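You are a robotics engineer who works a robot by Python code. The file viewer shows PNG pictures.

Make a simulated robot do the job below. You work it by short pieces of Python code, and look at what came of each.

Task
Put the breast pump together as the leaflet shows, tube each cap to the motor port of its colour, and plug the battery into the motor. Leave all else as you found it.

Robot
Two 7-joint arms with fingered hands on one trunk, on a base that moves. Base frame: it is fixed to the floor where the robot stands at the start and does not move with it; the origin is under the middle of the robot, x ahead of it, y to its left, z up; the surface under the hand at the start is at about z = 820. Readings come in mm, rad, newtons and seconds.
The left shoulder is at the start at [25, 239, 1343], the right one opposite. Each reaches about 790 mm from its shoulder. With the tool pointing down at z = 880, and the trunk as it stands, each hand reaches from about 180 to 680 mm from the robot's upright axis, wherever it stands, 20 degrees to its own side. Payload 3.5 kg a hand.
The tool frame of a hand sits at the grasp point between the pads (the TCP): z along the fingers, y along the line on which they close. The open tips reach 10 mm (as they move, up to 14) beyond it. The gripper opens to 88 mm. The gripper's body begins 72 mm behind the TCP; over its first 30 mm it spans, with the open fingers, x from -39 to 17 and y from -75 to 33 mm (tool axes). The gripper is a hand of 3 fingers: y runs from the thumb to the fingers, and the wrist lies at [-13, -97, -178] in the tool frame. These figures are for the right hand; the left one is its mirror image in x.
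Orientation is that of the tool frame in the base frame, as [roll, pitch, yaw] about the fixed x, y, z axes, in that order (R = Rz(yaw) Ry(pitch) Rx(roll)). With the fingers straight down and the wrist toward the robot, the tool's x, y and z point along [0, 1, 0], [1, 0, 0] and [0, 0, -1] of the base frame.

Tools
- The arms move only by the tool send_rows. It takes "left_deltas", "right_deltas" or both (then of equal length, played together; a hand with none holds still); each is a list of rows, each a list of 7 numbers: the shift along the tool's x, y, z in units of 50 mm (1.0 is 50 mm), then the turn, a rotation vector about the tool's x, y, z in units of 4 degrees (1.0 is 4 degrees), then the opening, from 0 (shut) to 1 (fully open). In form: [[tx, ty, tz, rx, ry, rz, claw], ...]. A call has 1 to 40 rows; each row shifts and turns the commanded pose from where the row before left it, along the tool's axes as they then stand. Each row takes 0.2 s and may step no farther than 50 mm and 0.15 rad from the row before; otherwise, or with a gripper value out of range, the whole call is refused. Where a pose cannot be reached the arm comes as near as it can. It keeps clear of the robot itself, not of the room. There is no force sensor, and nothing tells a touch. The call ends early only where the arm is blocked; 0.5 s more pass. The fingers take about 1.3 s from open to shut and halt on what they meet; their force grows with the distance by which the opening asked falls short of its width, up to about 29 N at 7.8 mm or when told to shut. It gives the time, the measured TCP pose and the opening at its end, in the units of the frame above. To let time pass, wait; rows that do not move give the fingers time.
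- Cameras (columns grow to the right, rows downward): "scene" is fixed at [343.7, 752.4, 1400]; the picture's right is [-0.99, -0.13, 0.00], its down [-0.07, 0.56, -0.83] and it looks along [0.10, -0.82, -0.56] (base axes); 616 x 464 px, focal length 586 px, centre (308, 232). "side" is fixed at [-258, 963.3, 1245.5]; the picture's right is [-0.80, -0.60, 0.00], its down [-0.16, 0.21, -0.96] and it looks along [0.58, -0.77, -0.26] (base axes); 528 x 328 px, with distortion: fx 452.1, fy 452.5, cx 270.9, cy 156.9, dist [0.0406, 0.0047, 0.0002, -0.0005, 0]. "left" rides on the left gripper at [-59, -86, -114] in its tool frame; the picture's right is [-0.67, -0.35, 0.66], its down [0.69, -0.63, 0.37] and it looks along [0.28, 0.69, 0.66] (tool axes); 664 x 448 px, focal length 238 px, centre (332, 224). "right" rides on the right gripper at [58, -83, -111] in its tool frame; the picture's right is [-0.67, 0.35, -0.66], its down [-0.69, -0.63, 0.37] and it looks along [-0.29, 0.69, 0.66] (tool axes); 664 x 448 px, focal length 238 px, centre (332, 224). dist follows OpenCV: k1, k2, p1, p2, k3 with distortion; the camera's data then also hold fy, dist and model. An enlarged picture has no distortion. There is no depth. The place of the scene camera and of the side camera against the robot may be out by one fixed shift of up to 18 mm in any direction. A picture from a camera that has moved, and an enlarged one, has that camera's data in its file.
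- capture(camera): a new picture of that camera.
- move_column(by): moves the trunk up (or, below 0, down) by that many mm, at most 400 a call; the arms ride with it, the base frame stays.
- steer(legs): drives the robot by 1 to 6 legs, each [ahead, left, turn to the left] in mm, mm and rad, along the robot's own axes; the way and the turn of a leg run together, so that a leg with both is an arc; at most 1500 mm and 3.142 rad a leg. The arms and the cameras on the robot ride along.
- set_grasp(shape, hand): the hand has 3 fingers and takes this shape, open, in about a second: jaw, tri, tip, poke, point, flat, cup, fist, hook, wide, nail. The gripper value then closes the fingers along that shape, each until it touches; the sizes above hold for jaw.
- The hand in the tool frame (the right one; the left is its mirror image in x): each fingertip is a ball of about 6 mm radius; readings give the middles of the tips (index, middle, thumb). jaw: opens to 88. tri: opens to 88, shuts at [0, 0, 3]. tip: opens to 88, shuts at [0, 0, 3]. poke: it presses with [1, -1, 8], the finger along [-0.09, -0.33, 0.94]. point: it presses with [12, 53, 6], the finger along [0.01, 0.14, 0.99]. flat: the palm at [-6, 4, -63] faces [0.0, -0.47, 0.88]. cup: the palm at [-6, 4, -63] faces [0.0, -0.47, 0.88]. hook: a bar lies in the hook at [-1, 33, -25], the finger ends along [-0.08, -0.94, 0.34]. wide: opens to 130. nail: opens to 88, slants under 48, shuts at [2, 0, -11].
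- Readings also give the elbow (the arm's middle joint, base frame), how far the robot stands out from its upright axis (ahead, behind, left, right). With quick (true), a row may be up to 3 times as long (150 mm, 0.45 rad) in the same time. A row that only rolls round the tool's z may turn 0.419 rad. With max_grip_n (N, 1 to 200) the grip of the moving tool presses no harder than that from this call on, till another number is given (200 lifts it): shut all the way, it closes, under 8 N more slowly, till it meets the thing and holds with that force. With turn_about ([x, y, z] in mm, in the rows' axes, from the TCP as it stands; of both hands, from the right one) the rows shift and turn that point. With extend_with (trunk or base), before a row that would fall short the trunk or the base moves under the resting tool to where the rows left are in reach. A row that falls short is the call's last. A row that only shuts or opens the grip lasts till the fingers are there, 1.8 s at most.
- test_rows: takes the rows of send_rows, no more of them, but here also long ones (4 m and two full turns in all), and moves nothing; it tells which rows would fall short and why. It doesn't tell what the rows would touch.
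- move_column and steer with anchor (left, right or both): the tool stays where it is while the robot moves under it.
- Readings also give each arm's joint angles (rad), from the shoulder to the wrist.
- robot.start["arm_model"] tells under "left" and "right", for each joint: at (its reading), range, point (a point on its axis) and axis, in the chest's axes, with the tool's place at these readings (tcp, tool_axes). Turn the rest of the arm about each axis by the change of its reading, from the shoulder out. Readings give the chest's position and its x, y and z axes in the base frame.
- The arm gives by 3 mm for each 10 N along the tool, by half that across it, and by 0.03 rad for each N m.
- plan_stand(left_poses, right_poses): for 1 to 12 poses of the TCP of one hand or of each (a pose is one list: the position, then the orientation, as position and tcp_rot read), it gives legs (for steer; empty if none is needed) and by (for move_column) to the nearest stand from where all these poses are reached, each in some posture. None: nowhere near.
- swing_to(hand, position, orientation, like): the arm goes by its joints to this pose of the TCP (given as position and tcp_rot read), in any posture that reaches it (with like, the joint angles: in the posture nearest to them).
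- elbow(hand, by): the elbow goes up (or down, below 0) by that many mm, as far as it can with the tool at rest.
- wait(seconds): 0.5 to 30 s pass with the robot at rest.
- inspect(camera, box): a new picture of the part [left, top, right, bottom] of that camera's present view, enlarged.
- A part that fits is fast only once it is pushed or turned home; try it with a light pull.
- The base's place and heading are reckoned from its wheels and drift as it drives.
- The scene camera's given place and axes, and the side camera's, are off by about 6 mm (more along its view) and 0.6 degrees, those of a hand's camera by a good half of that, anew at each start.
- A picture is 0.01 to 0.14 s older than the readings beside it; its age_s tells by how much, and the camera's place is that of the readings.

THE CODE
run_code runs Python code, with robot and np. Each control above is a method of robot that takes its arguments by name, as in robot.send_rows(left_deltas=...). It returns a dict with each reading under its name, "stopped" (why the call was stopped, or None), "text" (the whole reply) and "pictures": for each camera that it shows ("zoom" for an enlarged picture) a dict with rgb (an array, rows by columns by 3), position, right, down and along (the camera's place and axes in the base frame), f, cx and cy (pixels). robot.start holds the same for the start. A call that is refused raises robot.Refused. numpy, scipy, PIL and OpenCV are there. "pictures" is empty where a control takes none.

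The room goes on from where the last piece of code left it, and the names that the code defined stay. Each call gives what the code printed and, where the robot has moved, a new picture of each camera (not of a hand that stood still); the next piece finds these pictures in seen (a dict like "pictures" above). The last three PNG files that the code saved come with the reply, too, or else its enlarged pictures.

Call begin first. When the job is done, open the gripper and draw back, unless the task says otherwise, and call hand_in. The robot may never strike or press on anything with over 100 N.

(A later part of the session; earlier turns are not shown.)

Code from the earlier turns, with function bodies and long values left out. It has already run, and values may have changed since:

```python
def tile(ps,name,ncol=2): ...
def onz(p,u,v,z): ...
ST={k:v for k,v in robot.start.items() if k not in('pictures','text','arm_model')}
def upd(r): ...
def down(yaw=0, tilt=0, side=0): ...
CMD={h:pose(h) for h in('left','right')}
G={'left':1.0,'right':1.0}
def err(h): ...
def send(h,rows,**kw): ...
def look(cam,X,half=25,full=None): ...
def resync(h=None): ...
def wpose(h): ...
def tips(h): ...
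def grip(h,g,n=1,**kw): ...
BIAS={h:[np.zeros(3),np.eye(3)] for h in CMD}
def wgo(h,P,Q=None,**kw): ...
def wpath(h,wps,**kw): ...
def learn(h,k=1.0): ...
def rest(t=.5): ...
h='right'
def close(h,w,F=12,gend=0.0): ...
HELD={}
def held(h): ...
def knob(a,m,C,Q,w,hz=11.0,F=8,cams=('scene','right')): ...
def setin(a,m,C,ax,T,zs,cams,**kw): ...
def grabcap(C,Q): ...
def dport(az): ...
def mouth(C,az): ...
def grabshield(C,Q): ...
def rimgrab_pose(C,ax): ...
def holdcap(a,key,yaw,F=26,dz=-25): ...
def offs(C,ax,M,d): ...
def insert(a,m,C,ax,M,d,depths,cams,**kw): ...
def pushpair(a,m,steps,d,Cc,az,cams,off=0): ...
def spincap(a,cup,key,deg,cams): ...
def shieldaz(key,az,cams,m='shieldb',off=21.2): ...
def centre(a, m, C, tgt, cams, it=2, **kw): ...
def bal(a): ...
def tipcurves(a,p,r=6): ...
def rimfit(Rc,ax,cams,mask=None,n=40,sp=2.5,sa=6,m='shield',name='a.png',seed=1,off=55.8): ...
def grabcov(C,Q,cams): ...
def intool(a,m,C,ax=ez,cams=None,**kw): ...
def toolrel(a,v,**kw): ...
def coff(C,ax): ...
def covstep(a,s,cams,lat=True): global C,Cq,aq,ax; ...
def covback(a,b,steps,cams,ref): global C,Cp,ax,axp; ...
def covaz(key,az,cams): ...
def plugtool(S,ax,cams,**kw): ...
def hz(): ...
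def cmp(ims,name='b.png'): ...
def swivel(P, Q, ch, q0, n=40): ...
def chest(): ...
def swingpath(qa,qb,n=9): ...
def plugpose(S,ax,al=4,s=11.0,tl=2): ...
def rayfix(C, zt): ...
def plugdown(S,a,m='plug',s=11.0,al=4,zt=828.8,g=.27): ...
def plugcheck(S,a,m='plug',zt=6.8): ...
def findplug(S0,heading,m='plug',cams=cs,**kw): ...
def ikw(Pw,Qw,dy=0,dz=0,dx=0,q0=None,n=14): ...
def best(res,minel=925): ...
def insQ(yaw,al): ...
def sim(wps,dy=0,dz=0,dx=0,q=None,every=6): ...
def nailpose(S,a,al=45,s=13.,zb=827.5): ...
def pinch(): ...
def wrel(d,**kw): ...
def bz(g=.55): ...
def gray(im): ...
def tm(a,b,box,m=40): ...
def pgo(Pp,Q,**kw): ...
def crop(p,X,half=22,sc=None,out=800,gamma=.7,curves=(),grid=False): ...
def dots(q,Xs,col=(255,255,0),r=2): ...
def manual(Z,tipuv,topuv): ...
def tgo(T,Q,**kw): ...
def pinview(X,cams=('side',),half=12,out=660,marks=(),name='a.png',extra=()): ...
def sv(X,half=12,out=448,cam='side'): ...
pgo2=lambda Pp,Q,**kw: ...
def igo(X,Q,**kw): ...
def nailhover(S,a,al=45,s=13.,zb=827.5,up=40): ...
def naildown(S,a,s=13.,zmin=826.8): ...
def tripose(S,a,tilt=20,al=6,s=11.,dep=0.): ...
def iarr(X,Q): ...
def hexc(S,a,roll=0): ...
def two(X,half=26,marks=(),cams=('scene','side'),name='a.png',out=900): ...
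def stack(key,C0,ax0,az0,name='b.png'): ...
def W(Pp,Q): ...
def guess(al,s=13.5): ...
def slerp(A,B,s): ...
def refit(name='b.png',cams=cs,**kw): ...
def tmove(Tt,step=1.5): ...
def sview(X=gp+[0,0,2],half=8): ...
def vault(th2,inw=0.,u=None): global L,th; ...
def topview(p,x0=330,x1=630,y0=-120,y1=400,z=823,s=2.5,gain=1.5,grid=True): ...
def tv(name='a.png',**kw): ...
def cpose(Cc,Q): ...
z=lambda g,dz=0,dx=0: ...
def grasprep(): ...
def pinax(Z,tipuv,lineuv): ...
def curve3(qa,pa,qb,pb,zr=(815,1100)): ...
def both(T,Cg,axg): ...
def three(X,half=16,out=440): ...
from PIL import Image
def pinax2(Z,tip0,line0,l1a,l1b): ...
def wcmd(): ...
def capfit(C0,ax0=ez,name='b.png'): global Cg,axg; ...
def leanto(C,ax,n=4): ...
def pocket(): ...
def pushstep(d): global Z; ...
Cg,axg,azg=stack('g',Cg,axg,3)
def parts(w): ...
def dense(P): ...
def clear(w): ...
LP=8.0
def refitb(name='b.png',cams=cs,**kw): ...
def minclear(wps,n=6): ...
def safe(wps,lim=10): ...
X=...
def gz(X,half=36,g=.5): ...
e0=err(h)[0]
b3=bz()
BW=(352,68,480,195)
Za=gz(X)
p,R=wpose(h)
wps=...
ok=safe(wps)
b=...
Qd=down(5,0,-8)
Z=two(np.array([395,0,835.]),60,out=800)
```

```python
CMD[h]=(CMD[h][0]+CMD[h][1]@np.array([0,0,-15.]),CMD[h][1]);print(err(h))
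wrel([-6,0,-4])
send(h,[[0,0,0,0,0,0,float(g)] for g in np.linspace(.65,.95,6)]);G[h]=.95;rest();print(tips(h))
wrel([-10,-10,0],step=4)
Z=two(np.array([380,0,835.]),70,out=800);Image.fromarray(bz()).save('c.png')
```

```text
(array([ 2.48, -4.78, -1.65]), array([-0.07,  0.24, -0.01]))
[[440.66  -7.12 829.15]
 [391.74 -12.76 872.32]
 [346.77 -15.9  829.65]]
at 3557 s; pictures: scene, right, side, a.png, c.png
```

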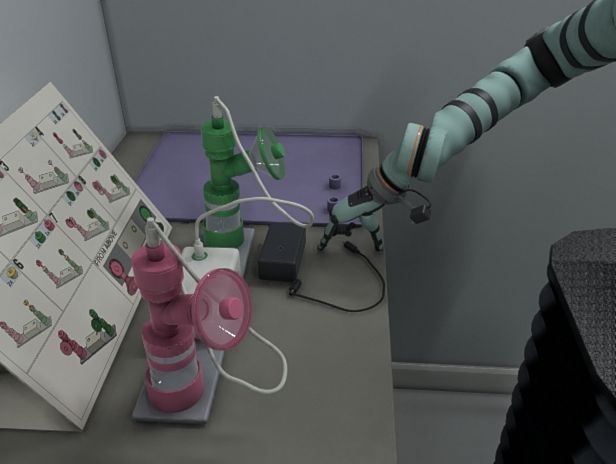

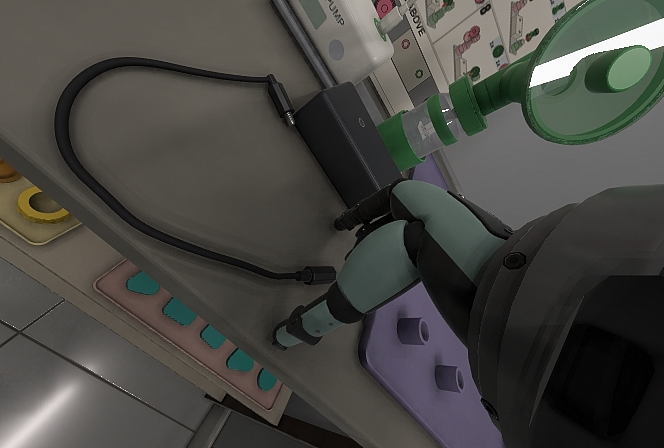

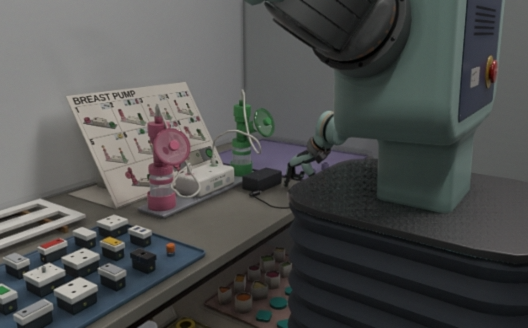

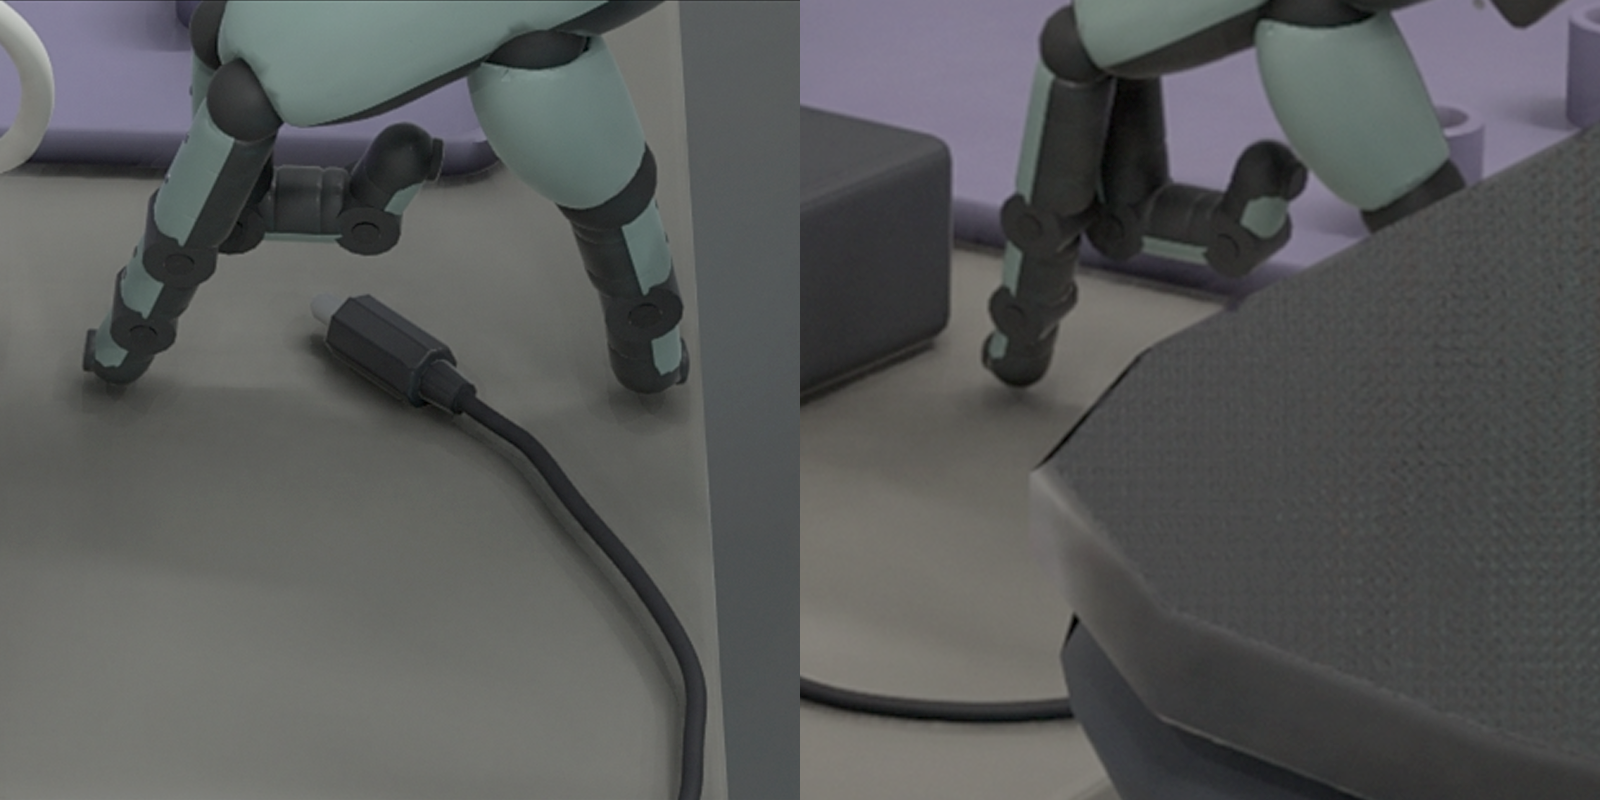

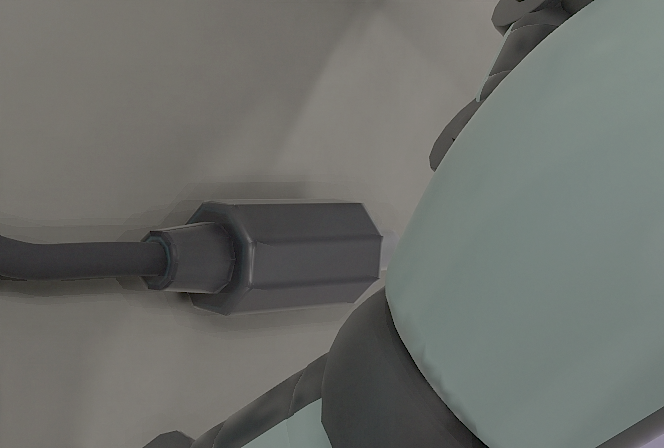

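```python
wrel([0,0,35],step=8)
upd(robot.set_grasp(shape='tri',hand=h));G[h]=1.0;grip(h,.27,2,max_grip_n=6)
P0=onz(Z[0],343,320,826);P1=onz(Z[0],462,397,826);print(P0,P1);hd=np.degrees(np.arctan2(P0[0]-P1[0],-(P0[1]-P1[1])));print(hd)
S1,a1=findplug(P0,hd,m='bplug',name='a.png',cams=('scene','right'),fixz=True)
aa=np.r_[a1[:2],0];aa/=np.linalg.norm(aa);Pg,Qg=plugpose(S1,aa,6,11.)
print(Pg);safe([(Pg+[0,0,30],Qg),(Pg,Qg)])
```

```text
right width 23.4 [[7.3, 17.8, 3.1], [-7.3, 16.8, 2.6], [0.4, -19.0, 3.4]]
[392.49 -35.43 826.  ] [369.65 -14.47 826.  ]
47.45164199987273
bplug score 68/151 C [391.22 -34.24 826.  ] ax [ 47.65 -42.34   0.85]
[382.59 -26.92 828.97]
(78, 'cover', 'kn2', array([384., -22., 865.])) every row is in reach
at 3561 s; pictures: scene, right, side, a.png
```

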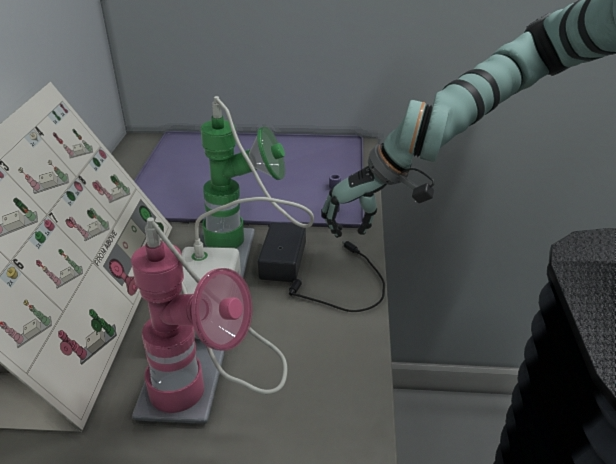

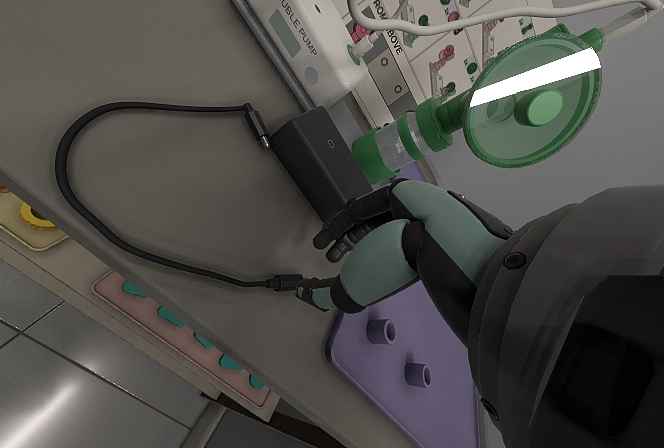

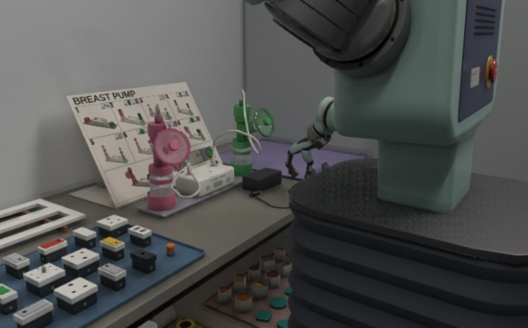

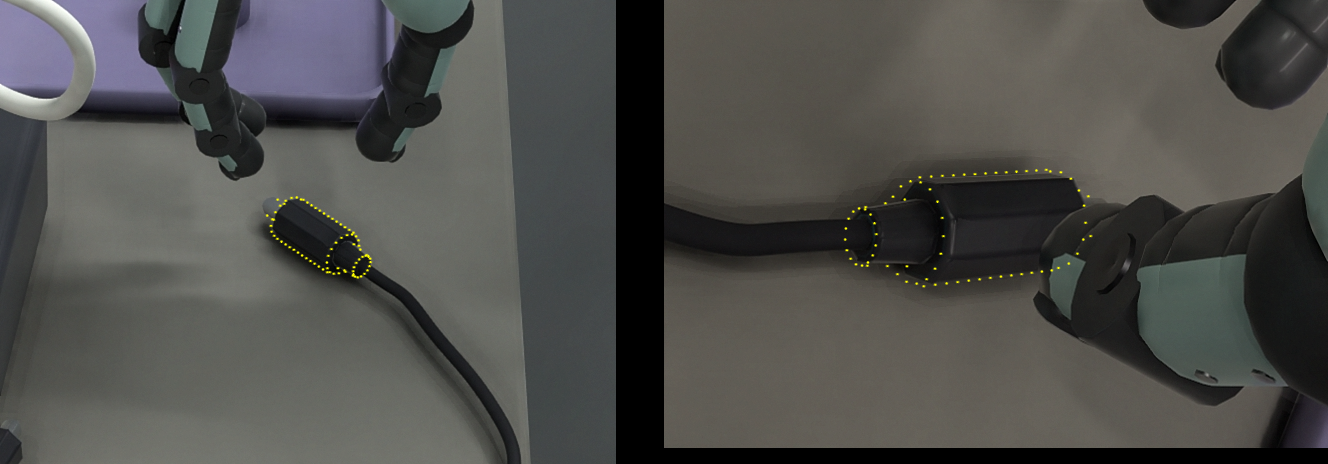

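```python
wgo(h,Pg+[0,0,30],Qg,step=8,astep=3,quiet=True)
Qg,C2=plugdown(S1,aa,m='bplug',s=11.,al=6,zt=829.0,g=.27)
print(tips(h))
```

```text
right arrived [383.51 -27.08 840.4 ] off [ 0.92 -0.16 -1.6 ] [ 0.14 -0.15 -0.09] elb [122.5, -233.0, 1191.9]
bplug score 39/57 C [395.26 -33.07 820.41] ax [ 47.66 -42.34   0.  ]
 hover: cam [-10.55   2.69  21.33] fixed [-8.96 -0.67 15.41] use [-9.01  0.78 18.37] want [-9.58 -0.19 17.1 ]
bplug score 33/56 C [394.02 -34.15 821.93] ax [ 47.66 -42.34   0.  ]
 down: cam [-11.71   1.66  10.45] at z 4 [-8.01 -2.83  4.  ] fixed [-10.15  -0.13   6.12] want [-10.94   0.26   4.18] lag [-0.08 -1.18  2.8 ]
[[390.08  -9.13 827.79]
 [400.1  -19.62 829.81]
 [371.62 -41.15 828.31]]
at 3569 s; pictures: scene, right, side, b.png, c.png
```

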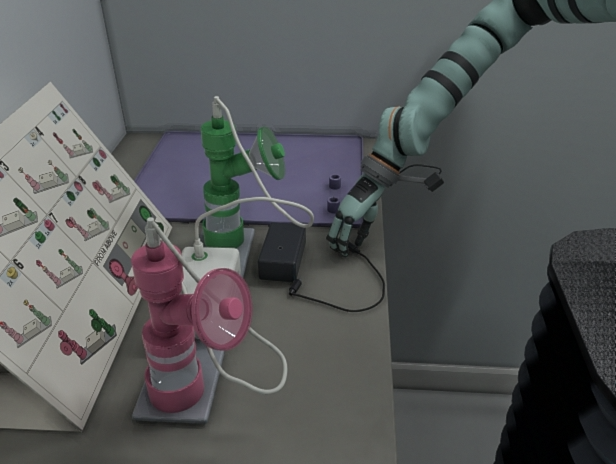

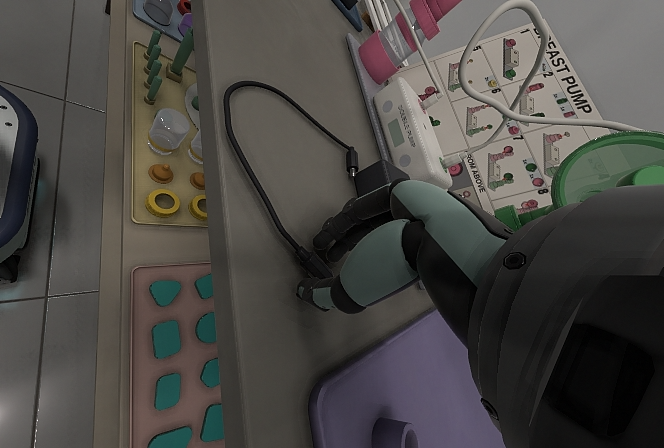

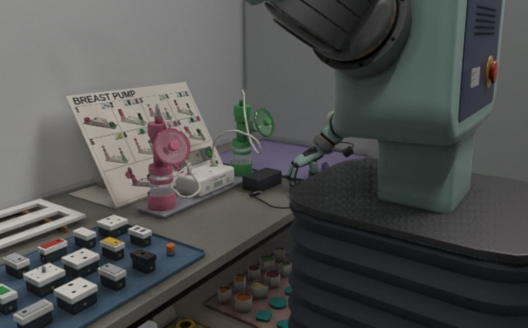

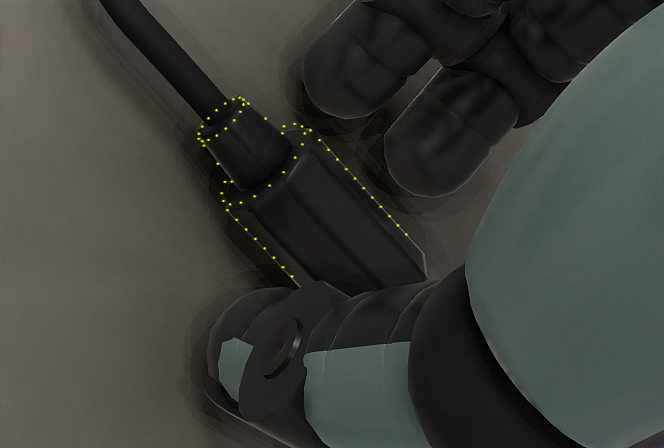

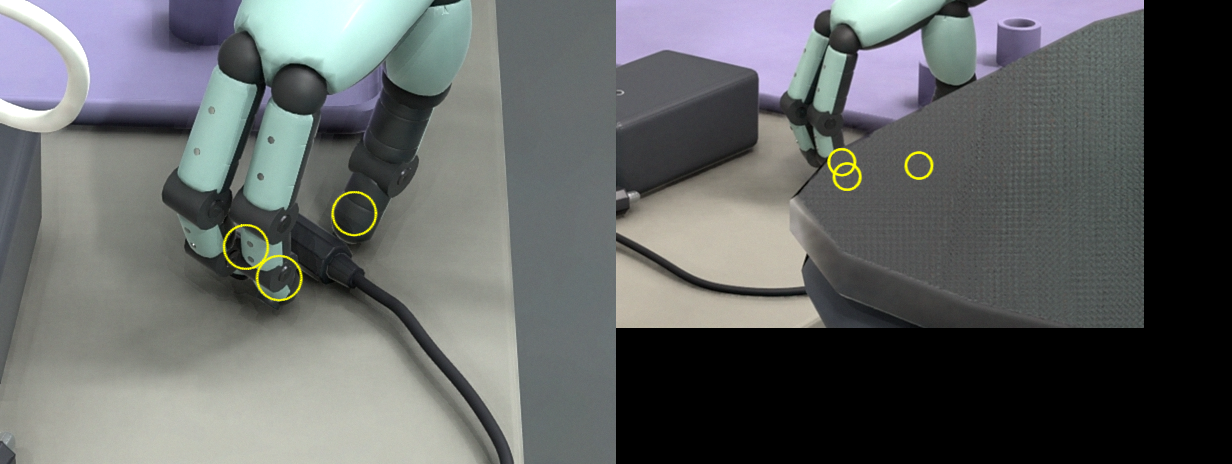

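```python
wrel([0,0,1]);close(h,12,F=7);b0=bz()
wrel([0,0,4]);wrel([0,0,5]);b1=bz();print(ST['right_width'],ST['right_fingertips'])
tile([b0,b1],'c.png',2)
```

```text
right closed 15.5 [[6.9, 10.0, 2.6], [-7.4, 12.4, 1.1], [0.6, -10.0, 0.3]]
15.5 [[5.5, 11.8, 3.0], [-7.7, 11.4, 2.2], [0.6, -10.0, 0.3]]
at 3575 s; pictures: scene, right, side, c.png
```

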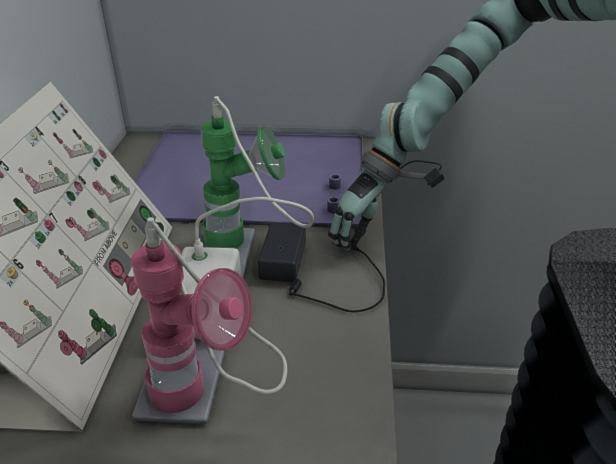

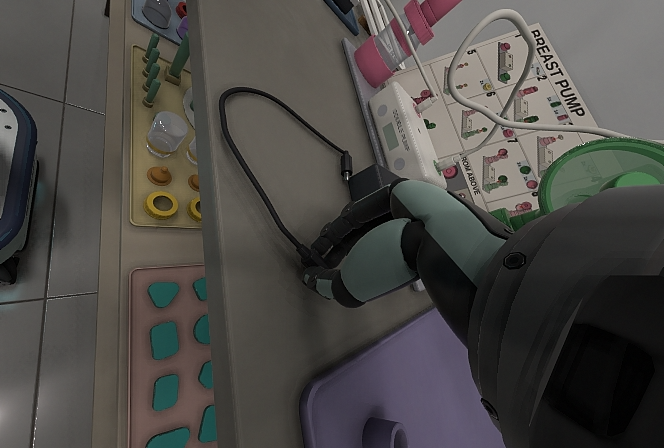

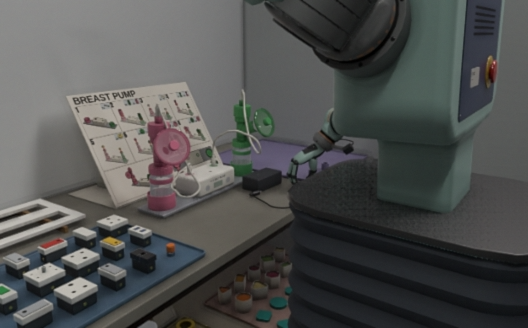

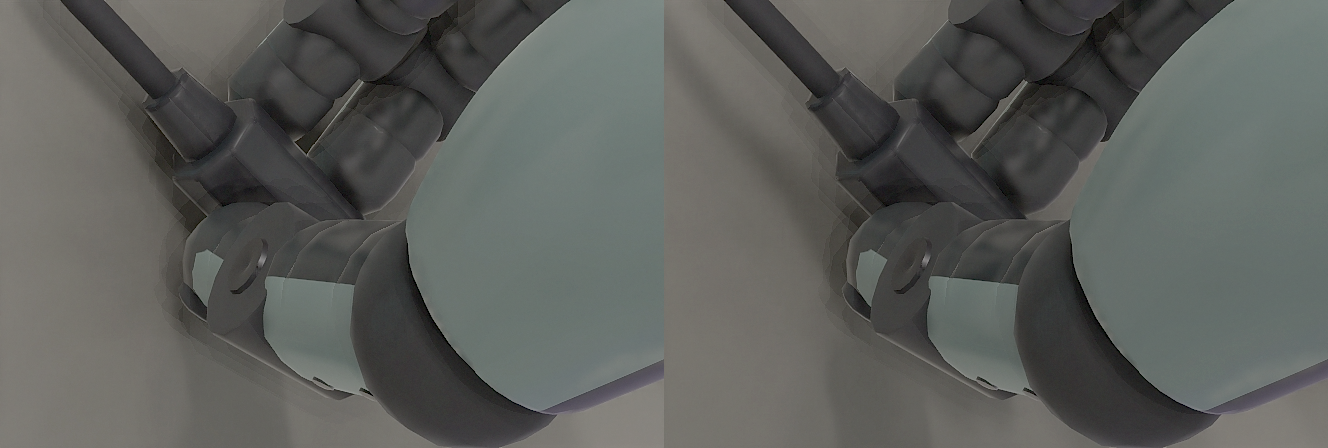

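```python
p,R=wpose(h);at=R.T@aa;ct=R.T@(S1-11*aa+[0,0,6.5]-p);print(ct,at)
ct=np.array([1,0.3,5.3]);HELD[h]=(ct+(11+LP)*at,at)
def cp(C,Q): return np.array(C,float)-Q@(HELD[h][0]-(11+LP)*HELD[h][1]),Q
Q1=down(4,25,-6)
wps=[cp([405,-22,850],slerp(R,Q1,.5)),cp([435,-14,880],Q1),cp([468,-10,878],Q1)]
if safe(wps):
    for w in wps:
        wgo(h,*w,step=8,astep=3,quiet=True);b=bz();print(ST['right_width'],tm(b1,b,(150,70,290,190)))
        if ST['right_width']<5: break
    rest();refitb(sa=3,sp=1)
    C=held(h)[0]-(11+LP)*held(h)[1];print('centre',C,HELD[h][0]-(11+LP)*HELD[h][1])
    Z=gz(np.array([468,-10,870.]),45);tile([dots(q,[[464,-30,860.4],[464,0,860.4],[464,30,860.4],[464,60,860.4]]) for q in Z],'a.png',2);Image.fromarray(b).save('c.png')
```

```text
[ 0.27 -1.29  6.16] [-0.99 -0.    0.11]
(19, 'cover', 'kn2', array([465., -11., 883.])) every row is in reach
15.5 [-1.12 -0.2   0.94]
14.8 [-0.71 -1.21  0.84]
15.1 [-0.27  6.18  0.84]
bplug score 64/136 C [469.95 -21.69 877.57] ax [  7.95 -81.94  -1.32]
tip [471.06 -29.62 877.39] tilt 88.7 tool (array([-18.18,   2.62,   8.17]), array([-0.99,  0.05,  0.15])) alpha [2.65 8.77] pinch above shoulder 13.8 off axis [-0.54 -1.71 -3.  ]
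centre [468.43 -10.8  877.83] [0.58 1.74 5.28]
at 3581 s; pictures: scene, right, side, b.png, a.png, c.png
```

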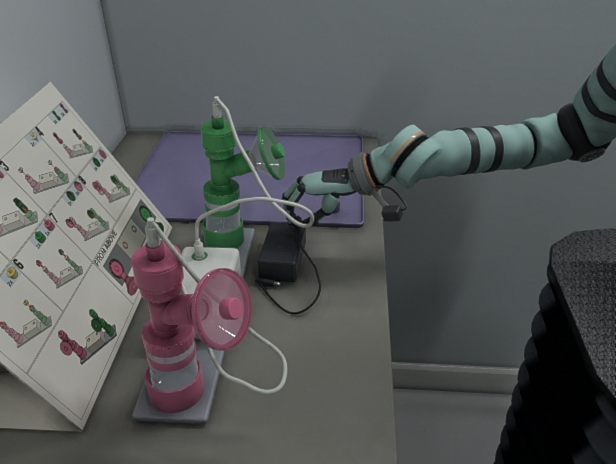

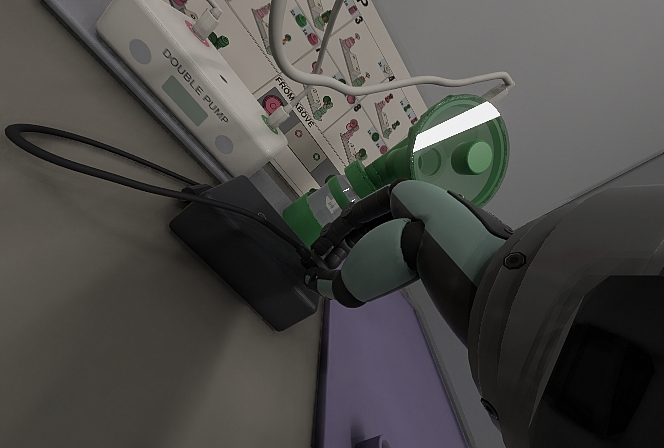

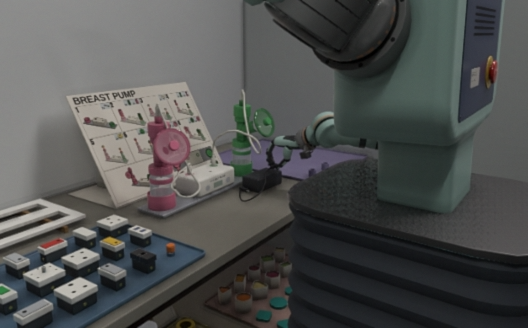

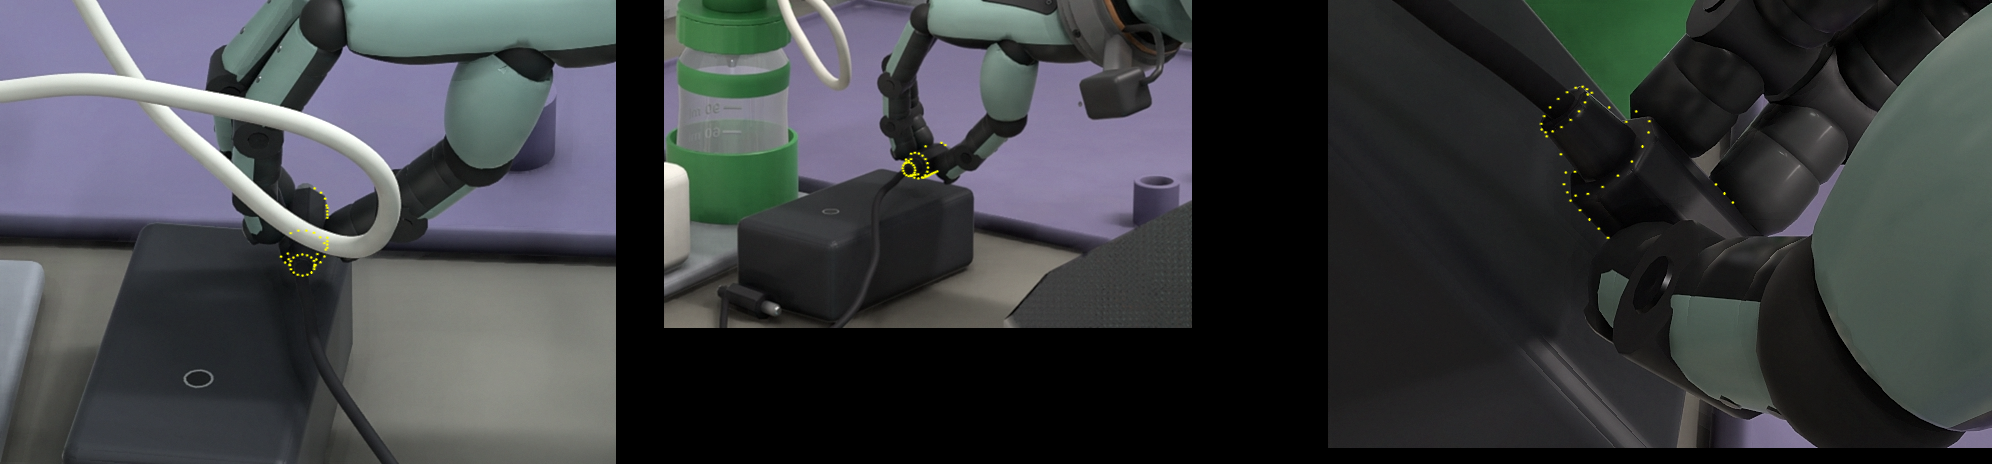

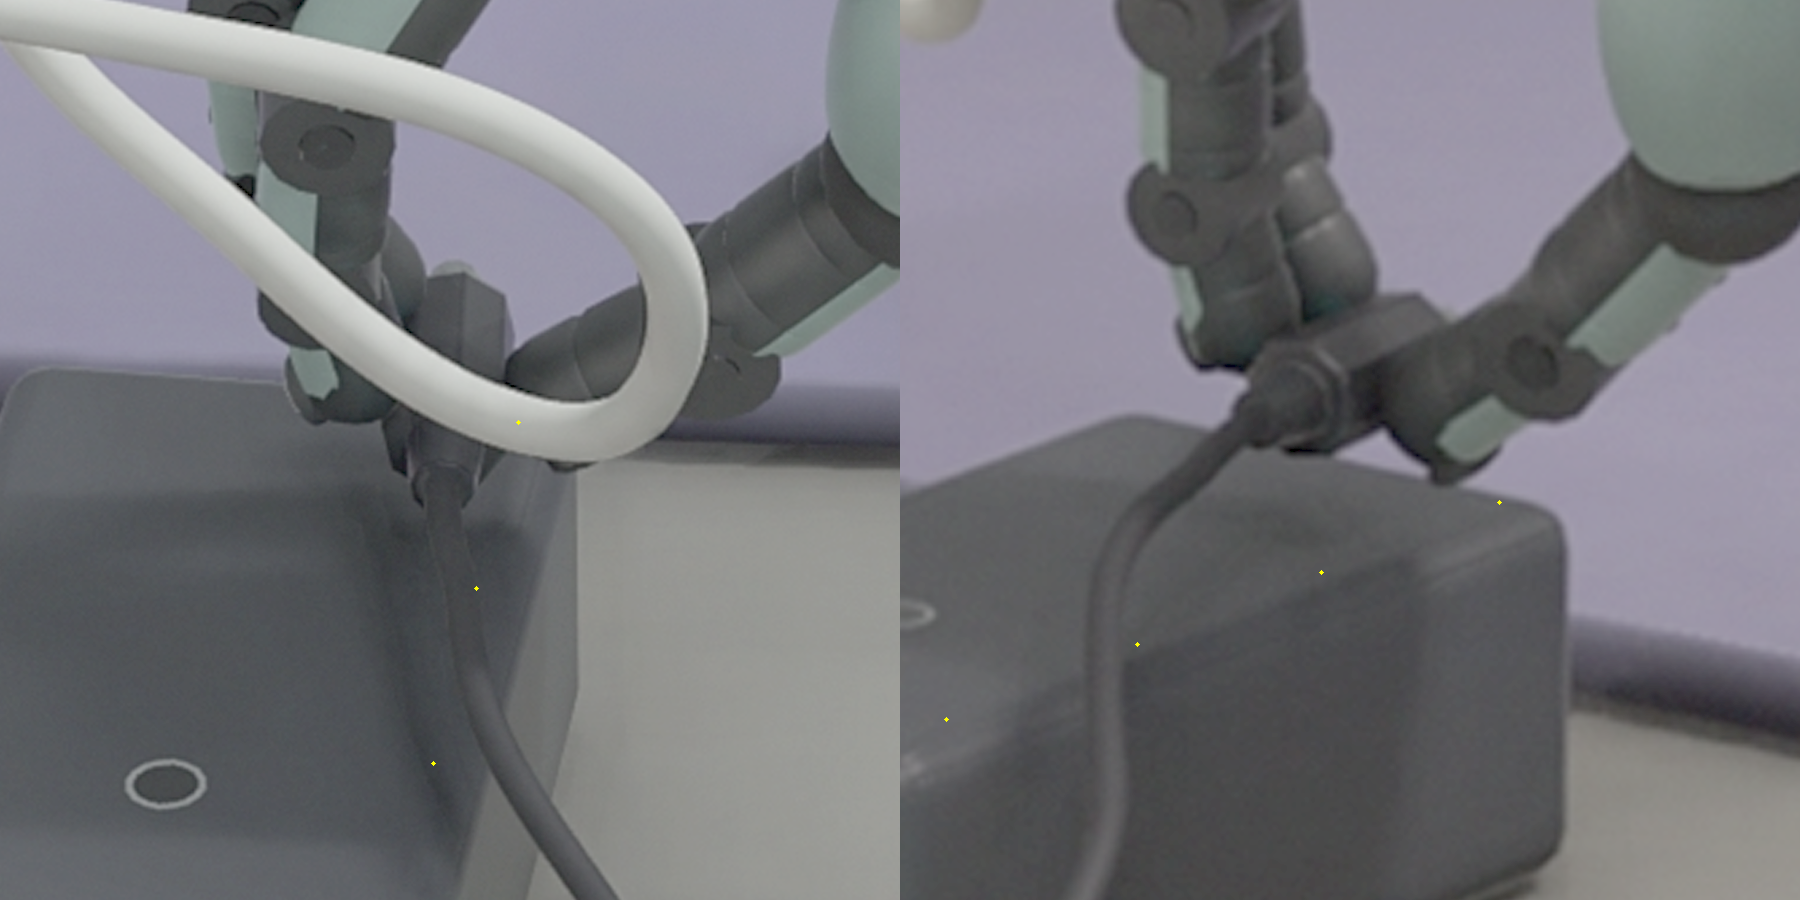

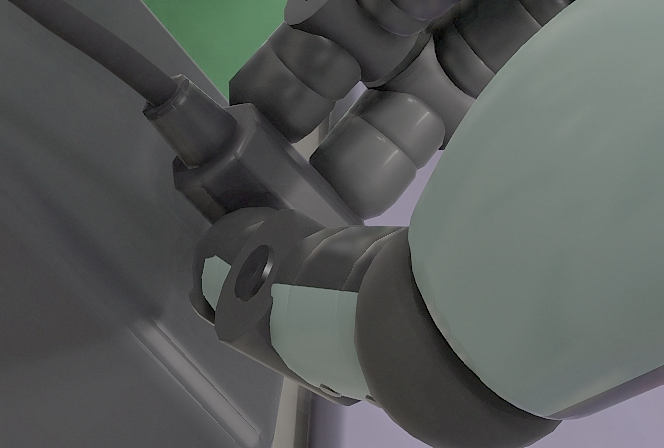

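```python
learn(h);Q1=down(-1,25,-8)
wgo(h,*cp([465,-10,870],Q1),step=3,astep=1.5,quiet=True);rest();e0=err(h)[0]
def cen(): T,a_=held(h);return T-(11+LP)*a_
print(cen())
d=np.array([464.8,-10,866.0])-cen();wrel(d,step=2);print(cen(),err(h)[0]-e0)
b0=bz()
grip(h,.185,3,max_grip_n=7);b1=bz()
Z=gz(np.array([465,-10,868.]),36);tile(Z,'a.png',2);tile([b0,b1],'c.png',2)
```

```text
[464.93  -8.73 871.02]
[466.04  -9.23 866.33] [1.23 0.77 0.32]
right width 15.2 [[8.1, 13.3, 2.8], [-7.7, 13.0, 3.7], [-0.6, -11.8, 2.1]]
at 3586 s; pictures: scene, right, side, a.png, c.png
```

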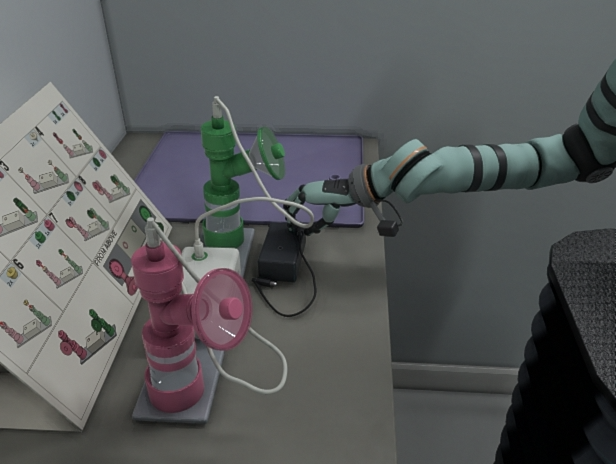

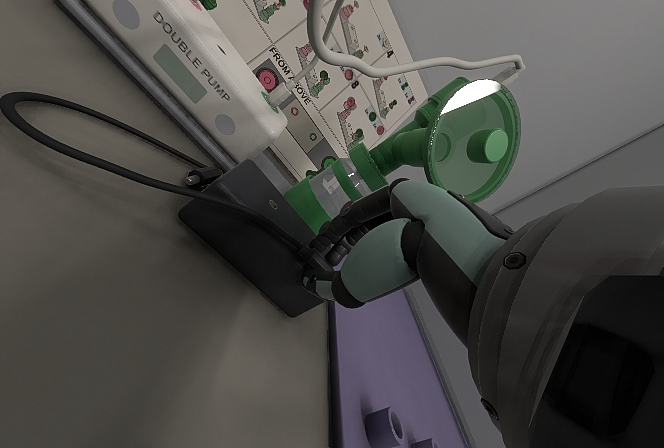

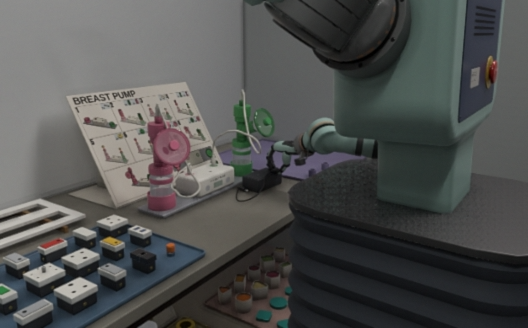

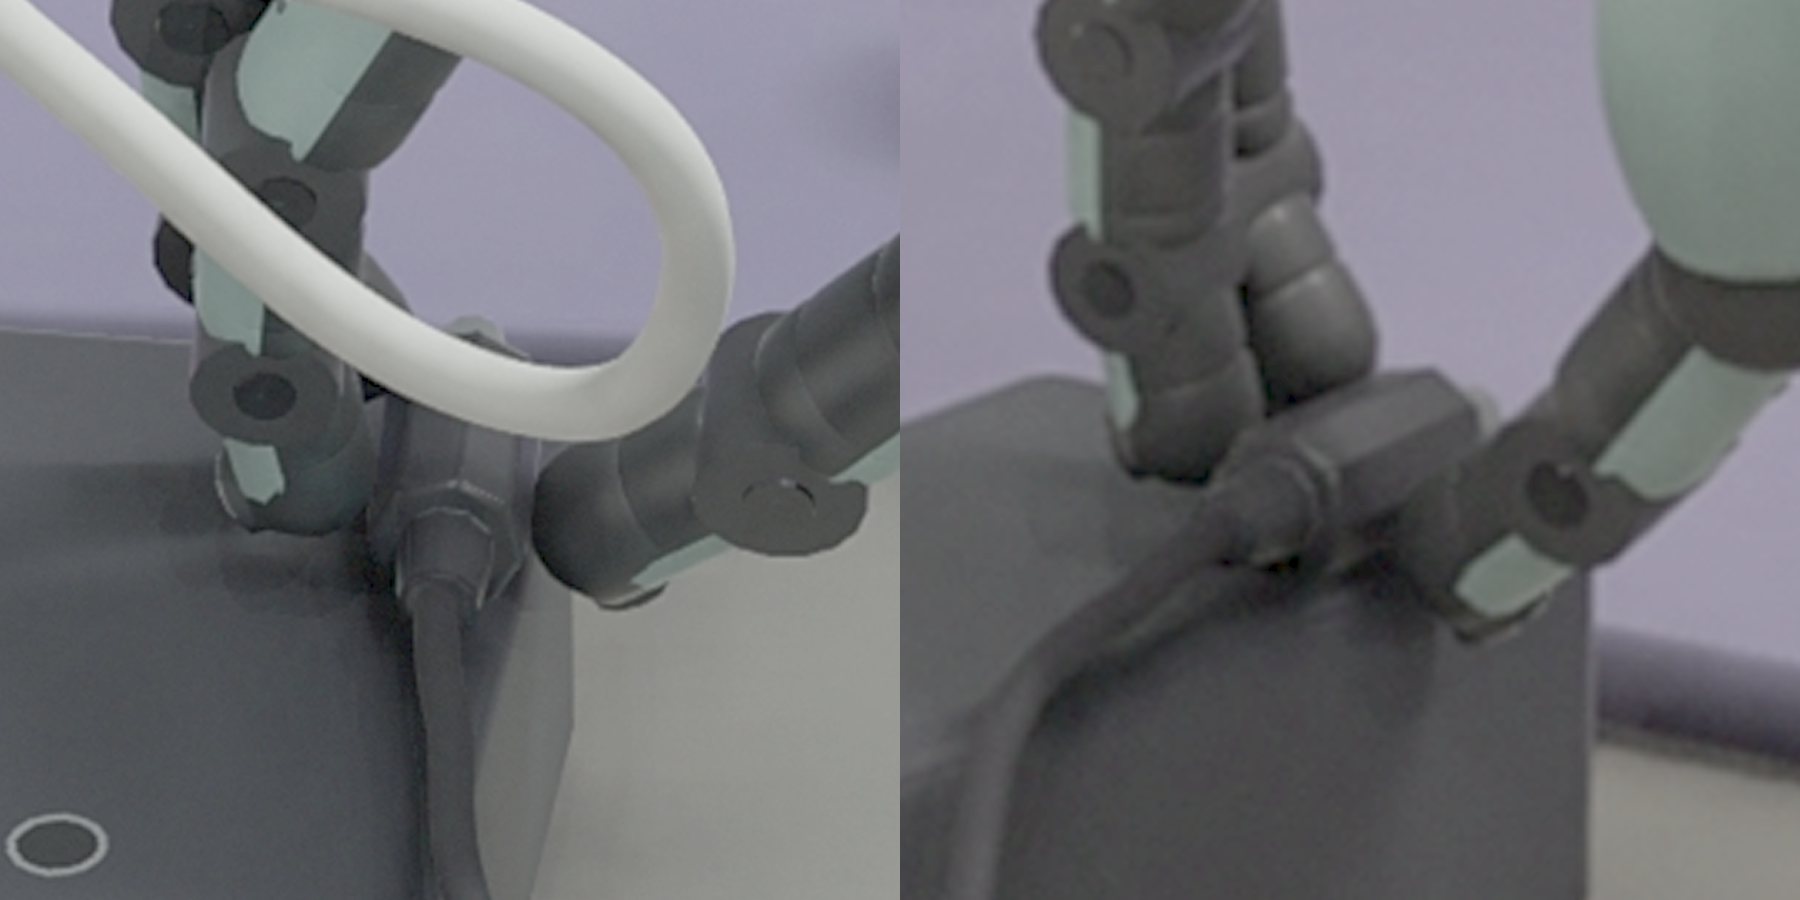

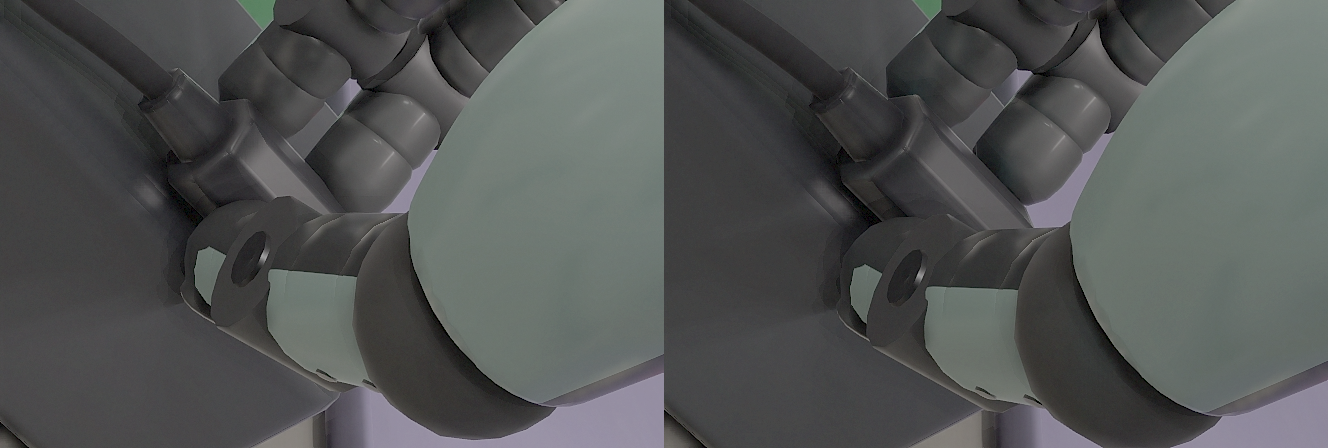

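```python
Cc=cen();print(Cc);Cc=np.array([464.6,-9.5,866.2]);Qb=down(2,25,-18)
wgo(h,Cc-Qb@np.array([-1,.5,1.6]),Qb,step=1.5,astep=1.5,quiet=True);rest();print(err(h)[0]-e0,tips(h));b0=bz()
close(h,11,F=7);grip(h,0.0,3,max_grip_n=12)
al=np.radians(19);at=np.array([-np.cos(al),0,np.sin(al)]);HELD[h]=(np.array([-1,.5,1.6])+(11+LP)*at,at)
wrel([0,0,4]);wrel([0,0,6]);b1=bz()
refitb(sa=4)
def grasprepb():
    a_=HELD[h][1];c=HELD[h][0]-(11+LP)*a_;f=np.array(ST['right_fingertips'])-c;n=np.cross(a_,[0,1,0]);n*=np.sign(n[2])
    print('centre in tool',c,'tips from shoulder',11-f@a_,'tips beyond axis',f@n)
grasprepb();tile([b0,b1],'c.png',2)
```

```text
[465.73  -9.63 865.42]
[-0.2   0.02  0.99] [[477.33   0.47 870.05]
 [476.02 -14.09 873.87]
 [452.97  -6.48 862.63]]
right closed 11.2 [[6.7, 9.1, 3.6], [-8.7, 10.6, 3.1], [0.8, -11.4, 2.0]]
right width 9.2 [[7.4, 8.1, 3.0], [-7.3, 11.4, 2.5], [0.0, -9.8, 2.2]]
bplug score 61/134 C [466.13 -18.54 874.34] ax [ 10.31 -77.68  -6.67]
tip [467.56 -26.35 873.41] tilt 83.3 tool (array([-16.61,   0.31,  11.81]), array([-0.88,  0.08,  0.46])) alpha [ 4.72 27.52] pinch above shoulder 15.3 off axis [1.   1.01 1.73]
centre in tool [ 0.16 -1.26  3.02] tips from shoulder [17.18  3.61 13.51] tips beyond axis [ 4.4  -3.91 -0.42]
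at 3593 s; pictures: scene, right, side, b.png, c.png
```

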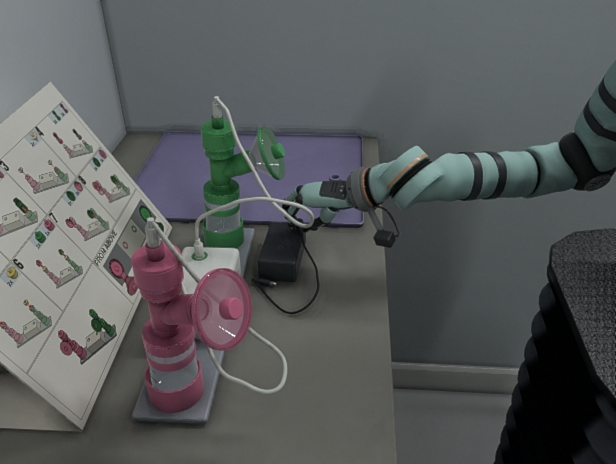

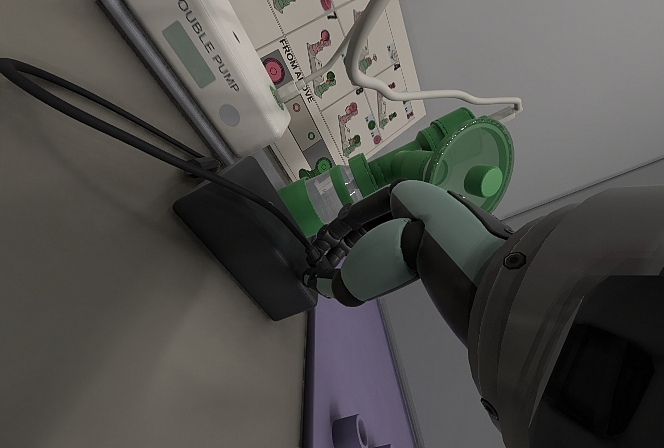

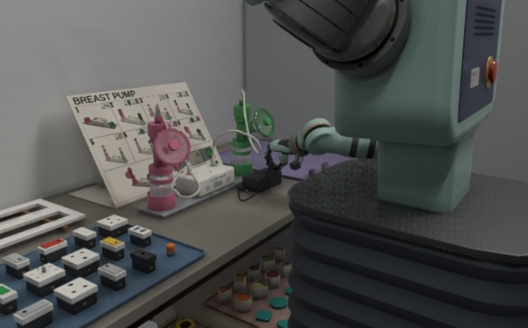

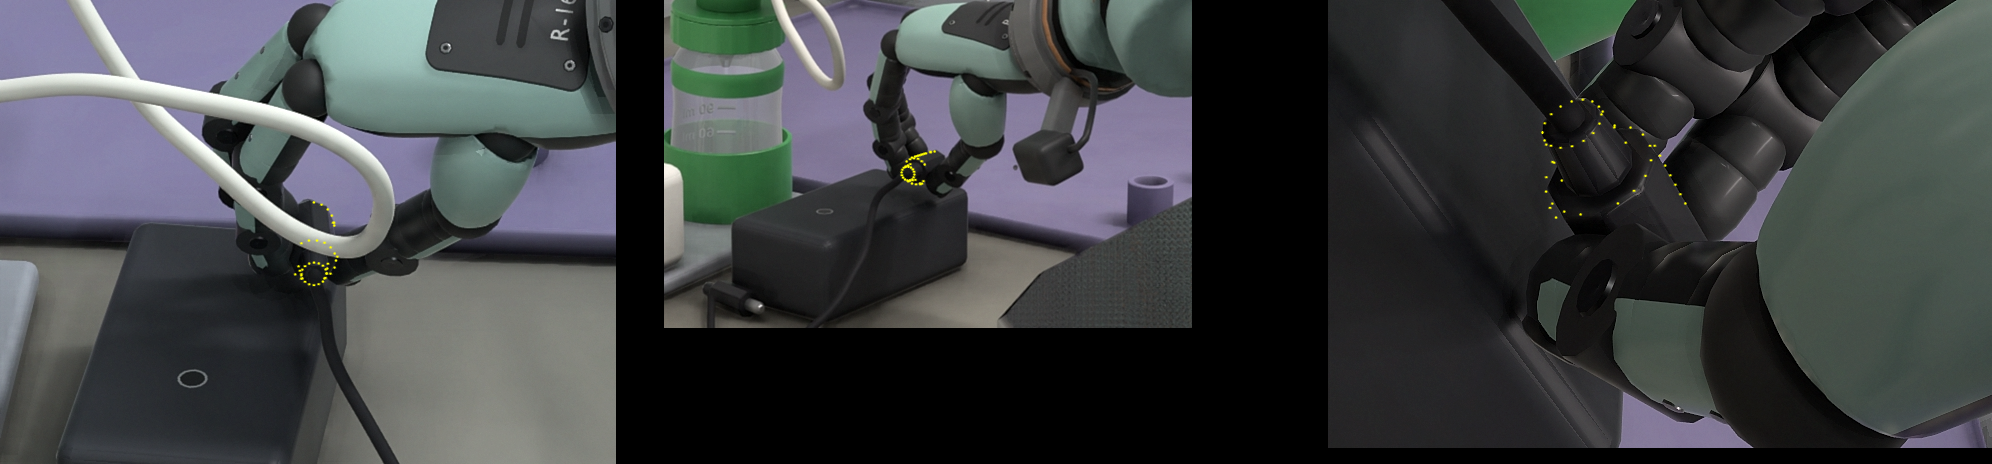

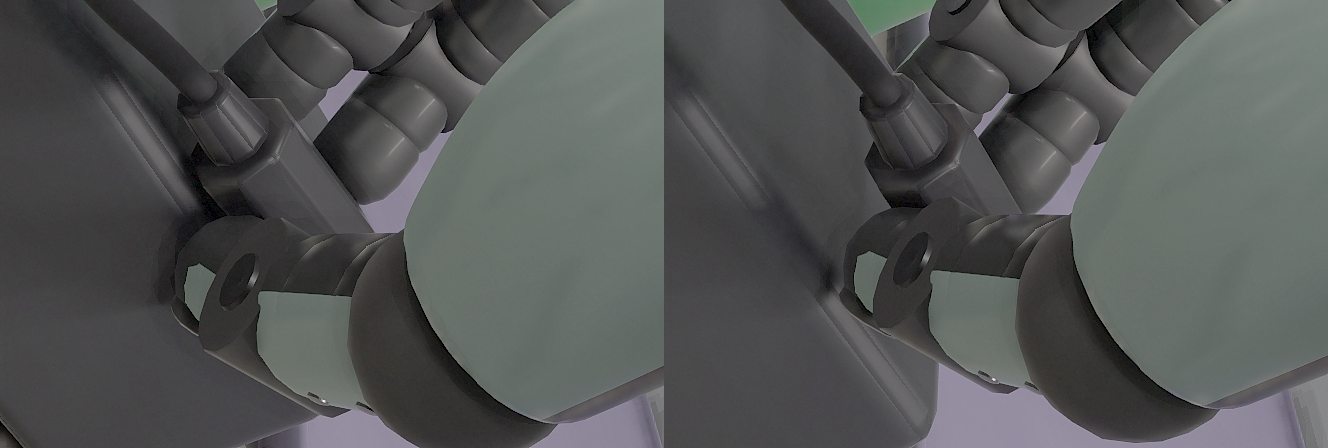

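```python
learn(h);Qb=down(-3,25,-18)
wgo(h,*cp([466,-10,869],Qb),step=2,astep=1.5,quiet=True);rest();print(cen(),held(h)[1])
wrel([0,0,-3],step=1.5);print(cen(),err(h)[0]-BIAS[h][0])
grip(h,.175,3,max_grip_n=7);b0=bz();Z=gz(np.array([465,-10,868.]),30);tile(Z,'b.png',2)
p,R=wpose(h);Qc=down(0,25,-14);c_now=HELD[h][0]-(11+LP)*HELD[h][1];Cc=p+R@c_now;learn(h)
wgo(h,Cc-Qc@np.array([-.6,0,-.2]),Qc,step=1.2,astep=1,quiet=True);rest();print(err(h)[0]-BIAS[h][0],tips(h));b1=bz()
Z=gz(np.array([465,-10,868.]),30);tile(Z,'a.png',2);tile([b0,b1],'c.png',2)
```

```text
[464.97  -9.89 870.41] [ 0.09 -0.99 -0.12]
[465.67  -8.4  869.02] [-0.32  1.6   3.02]
right width 16.6 [[6.5, 11.1, 3.5], [-6.2, 15.1, 3.5], [0.3, -10.6, 1.3]]
[-1.4  -2.15 -1.81] [[476.51  -4.31 867.89]
 [476.57 -18.67 871.91]
 [452.84 -11.27 859.45]]
at 3600 s; pictures: scene, right, side, b.png, a.png, c.png
```

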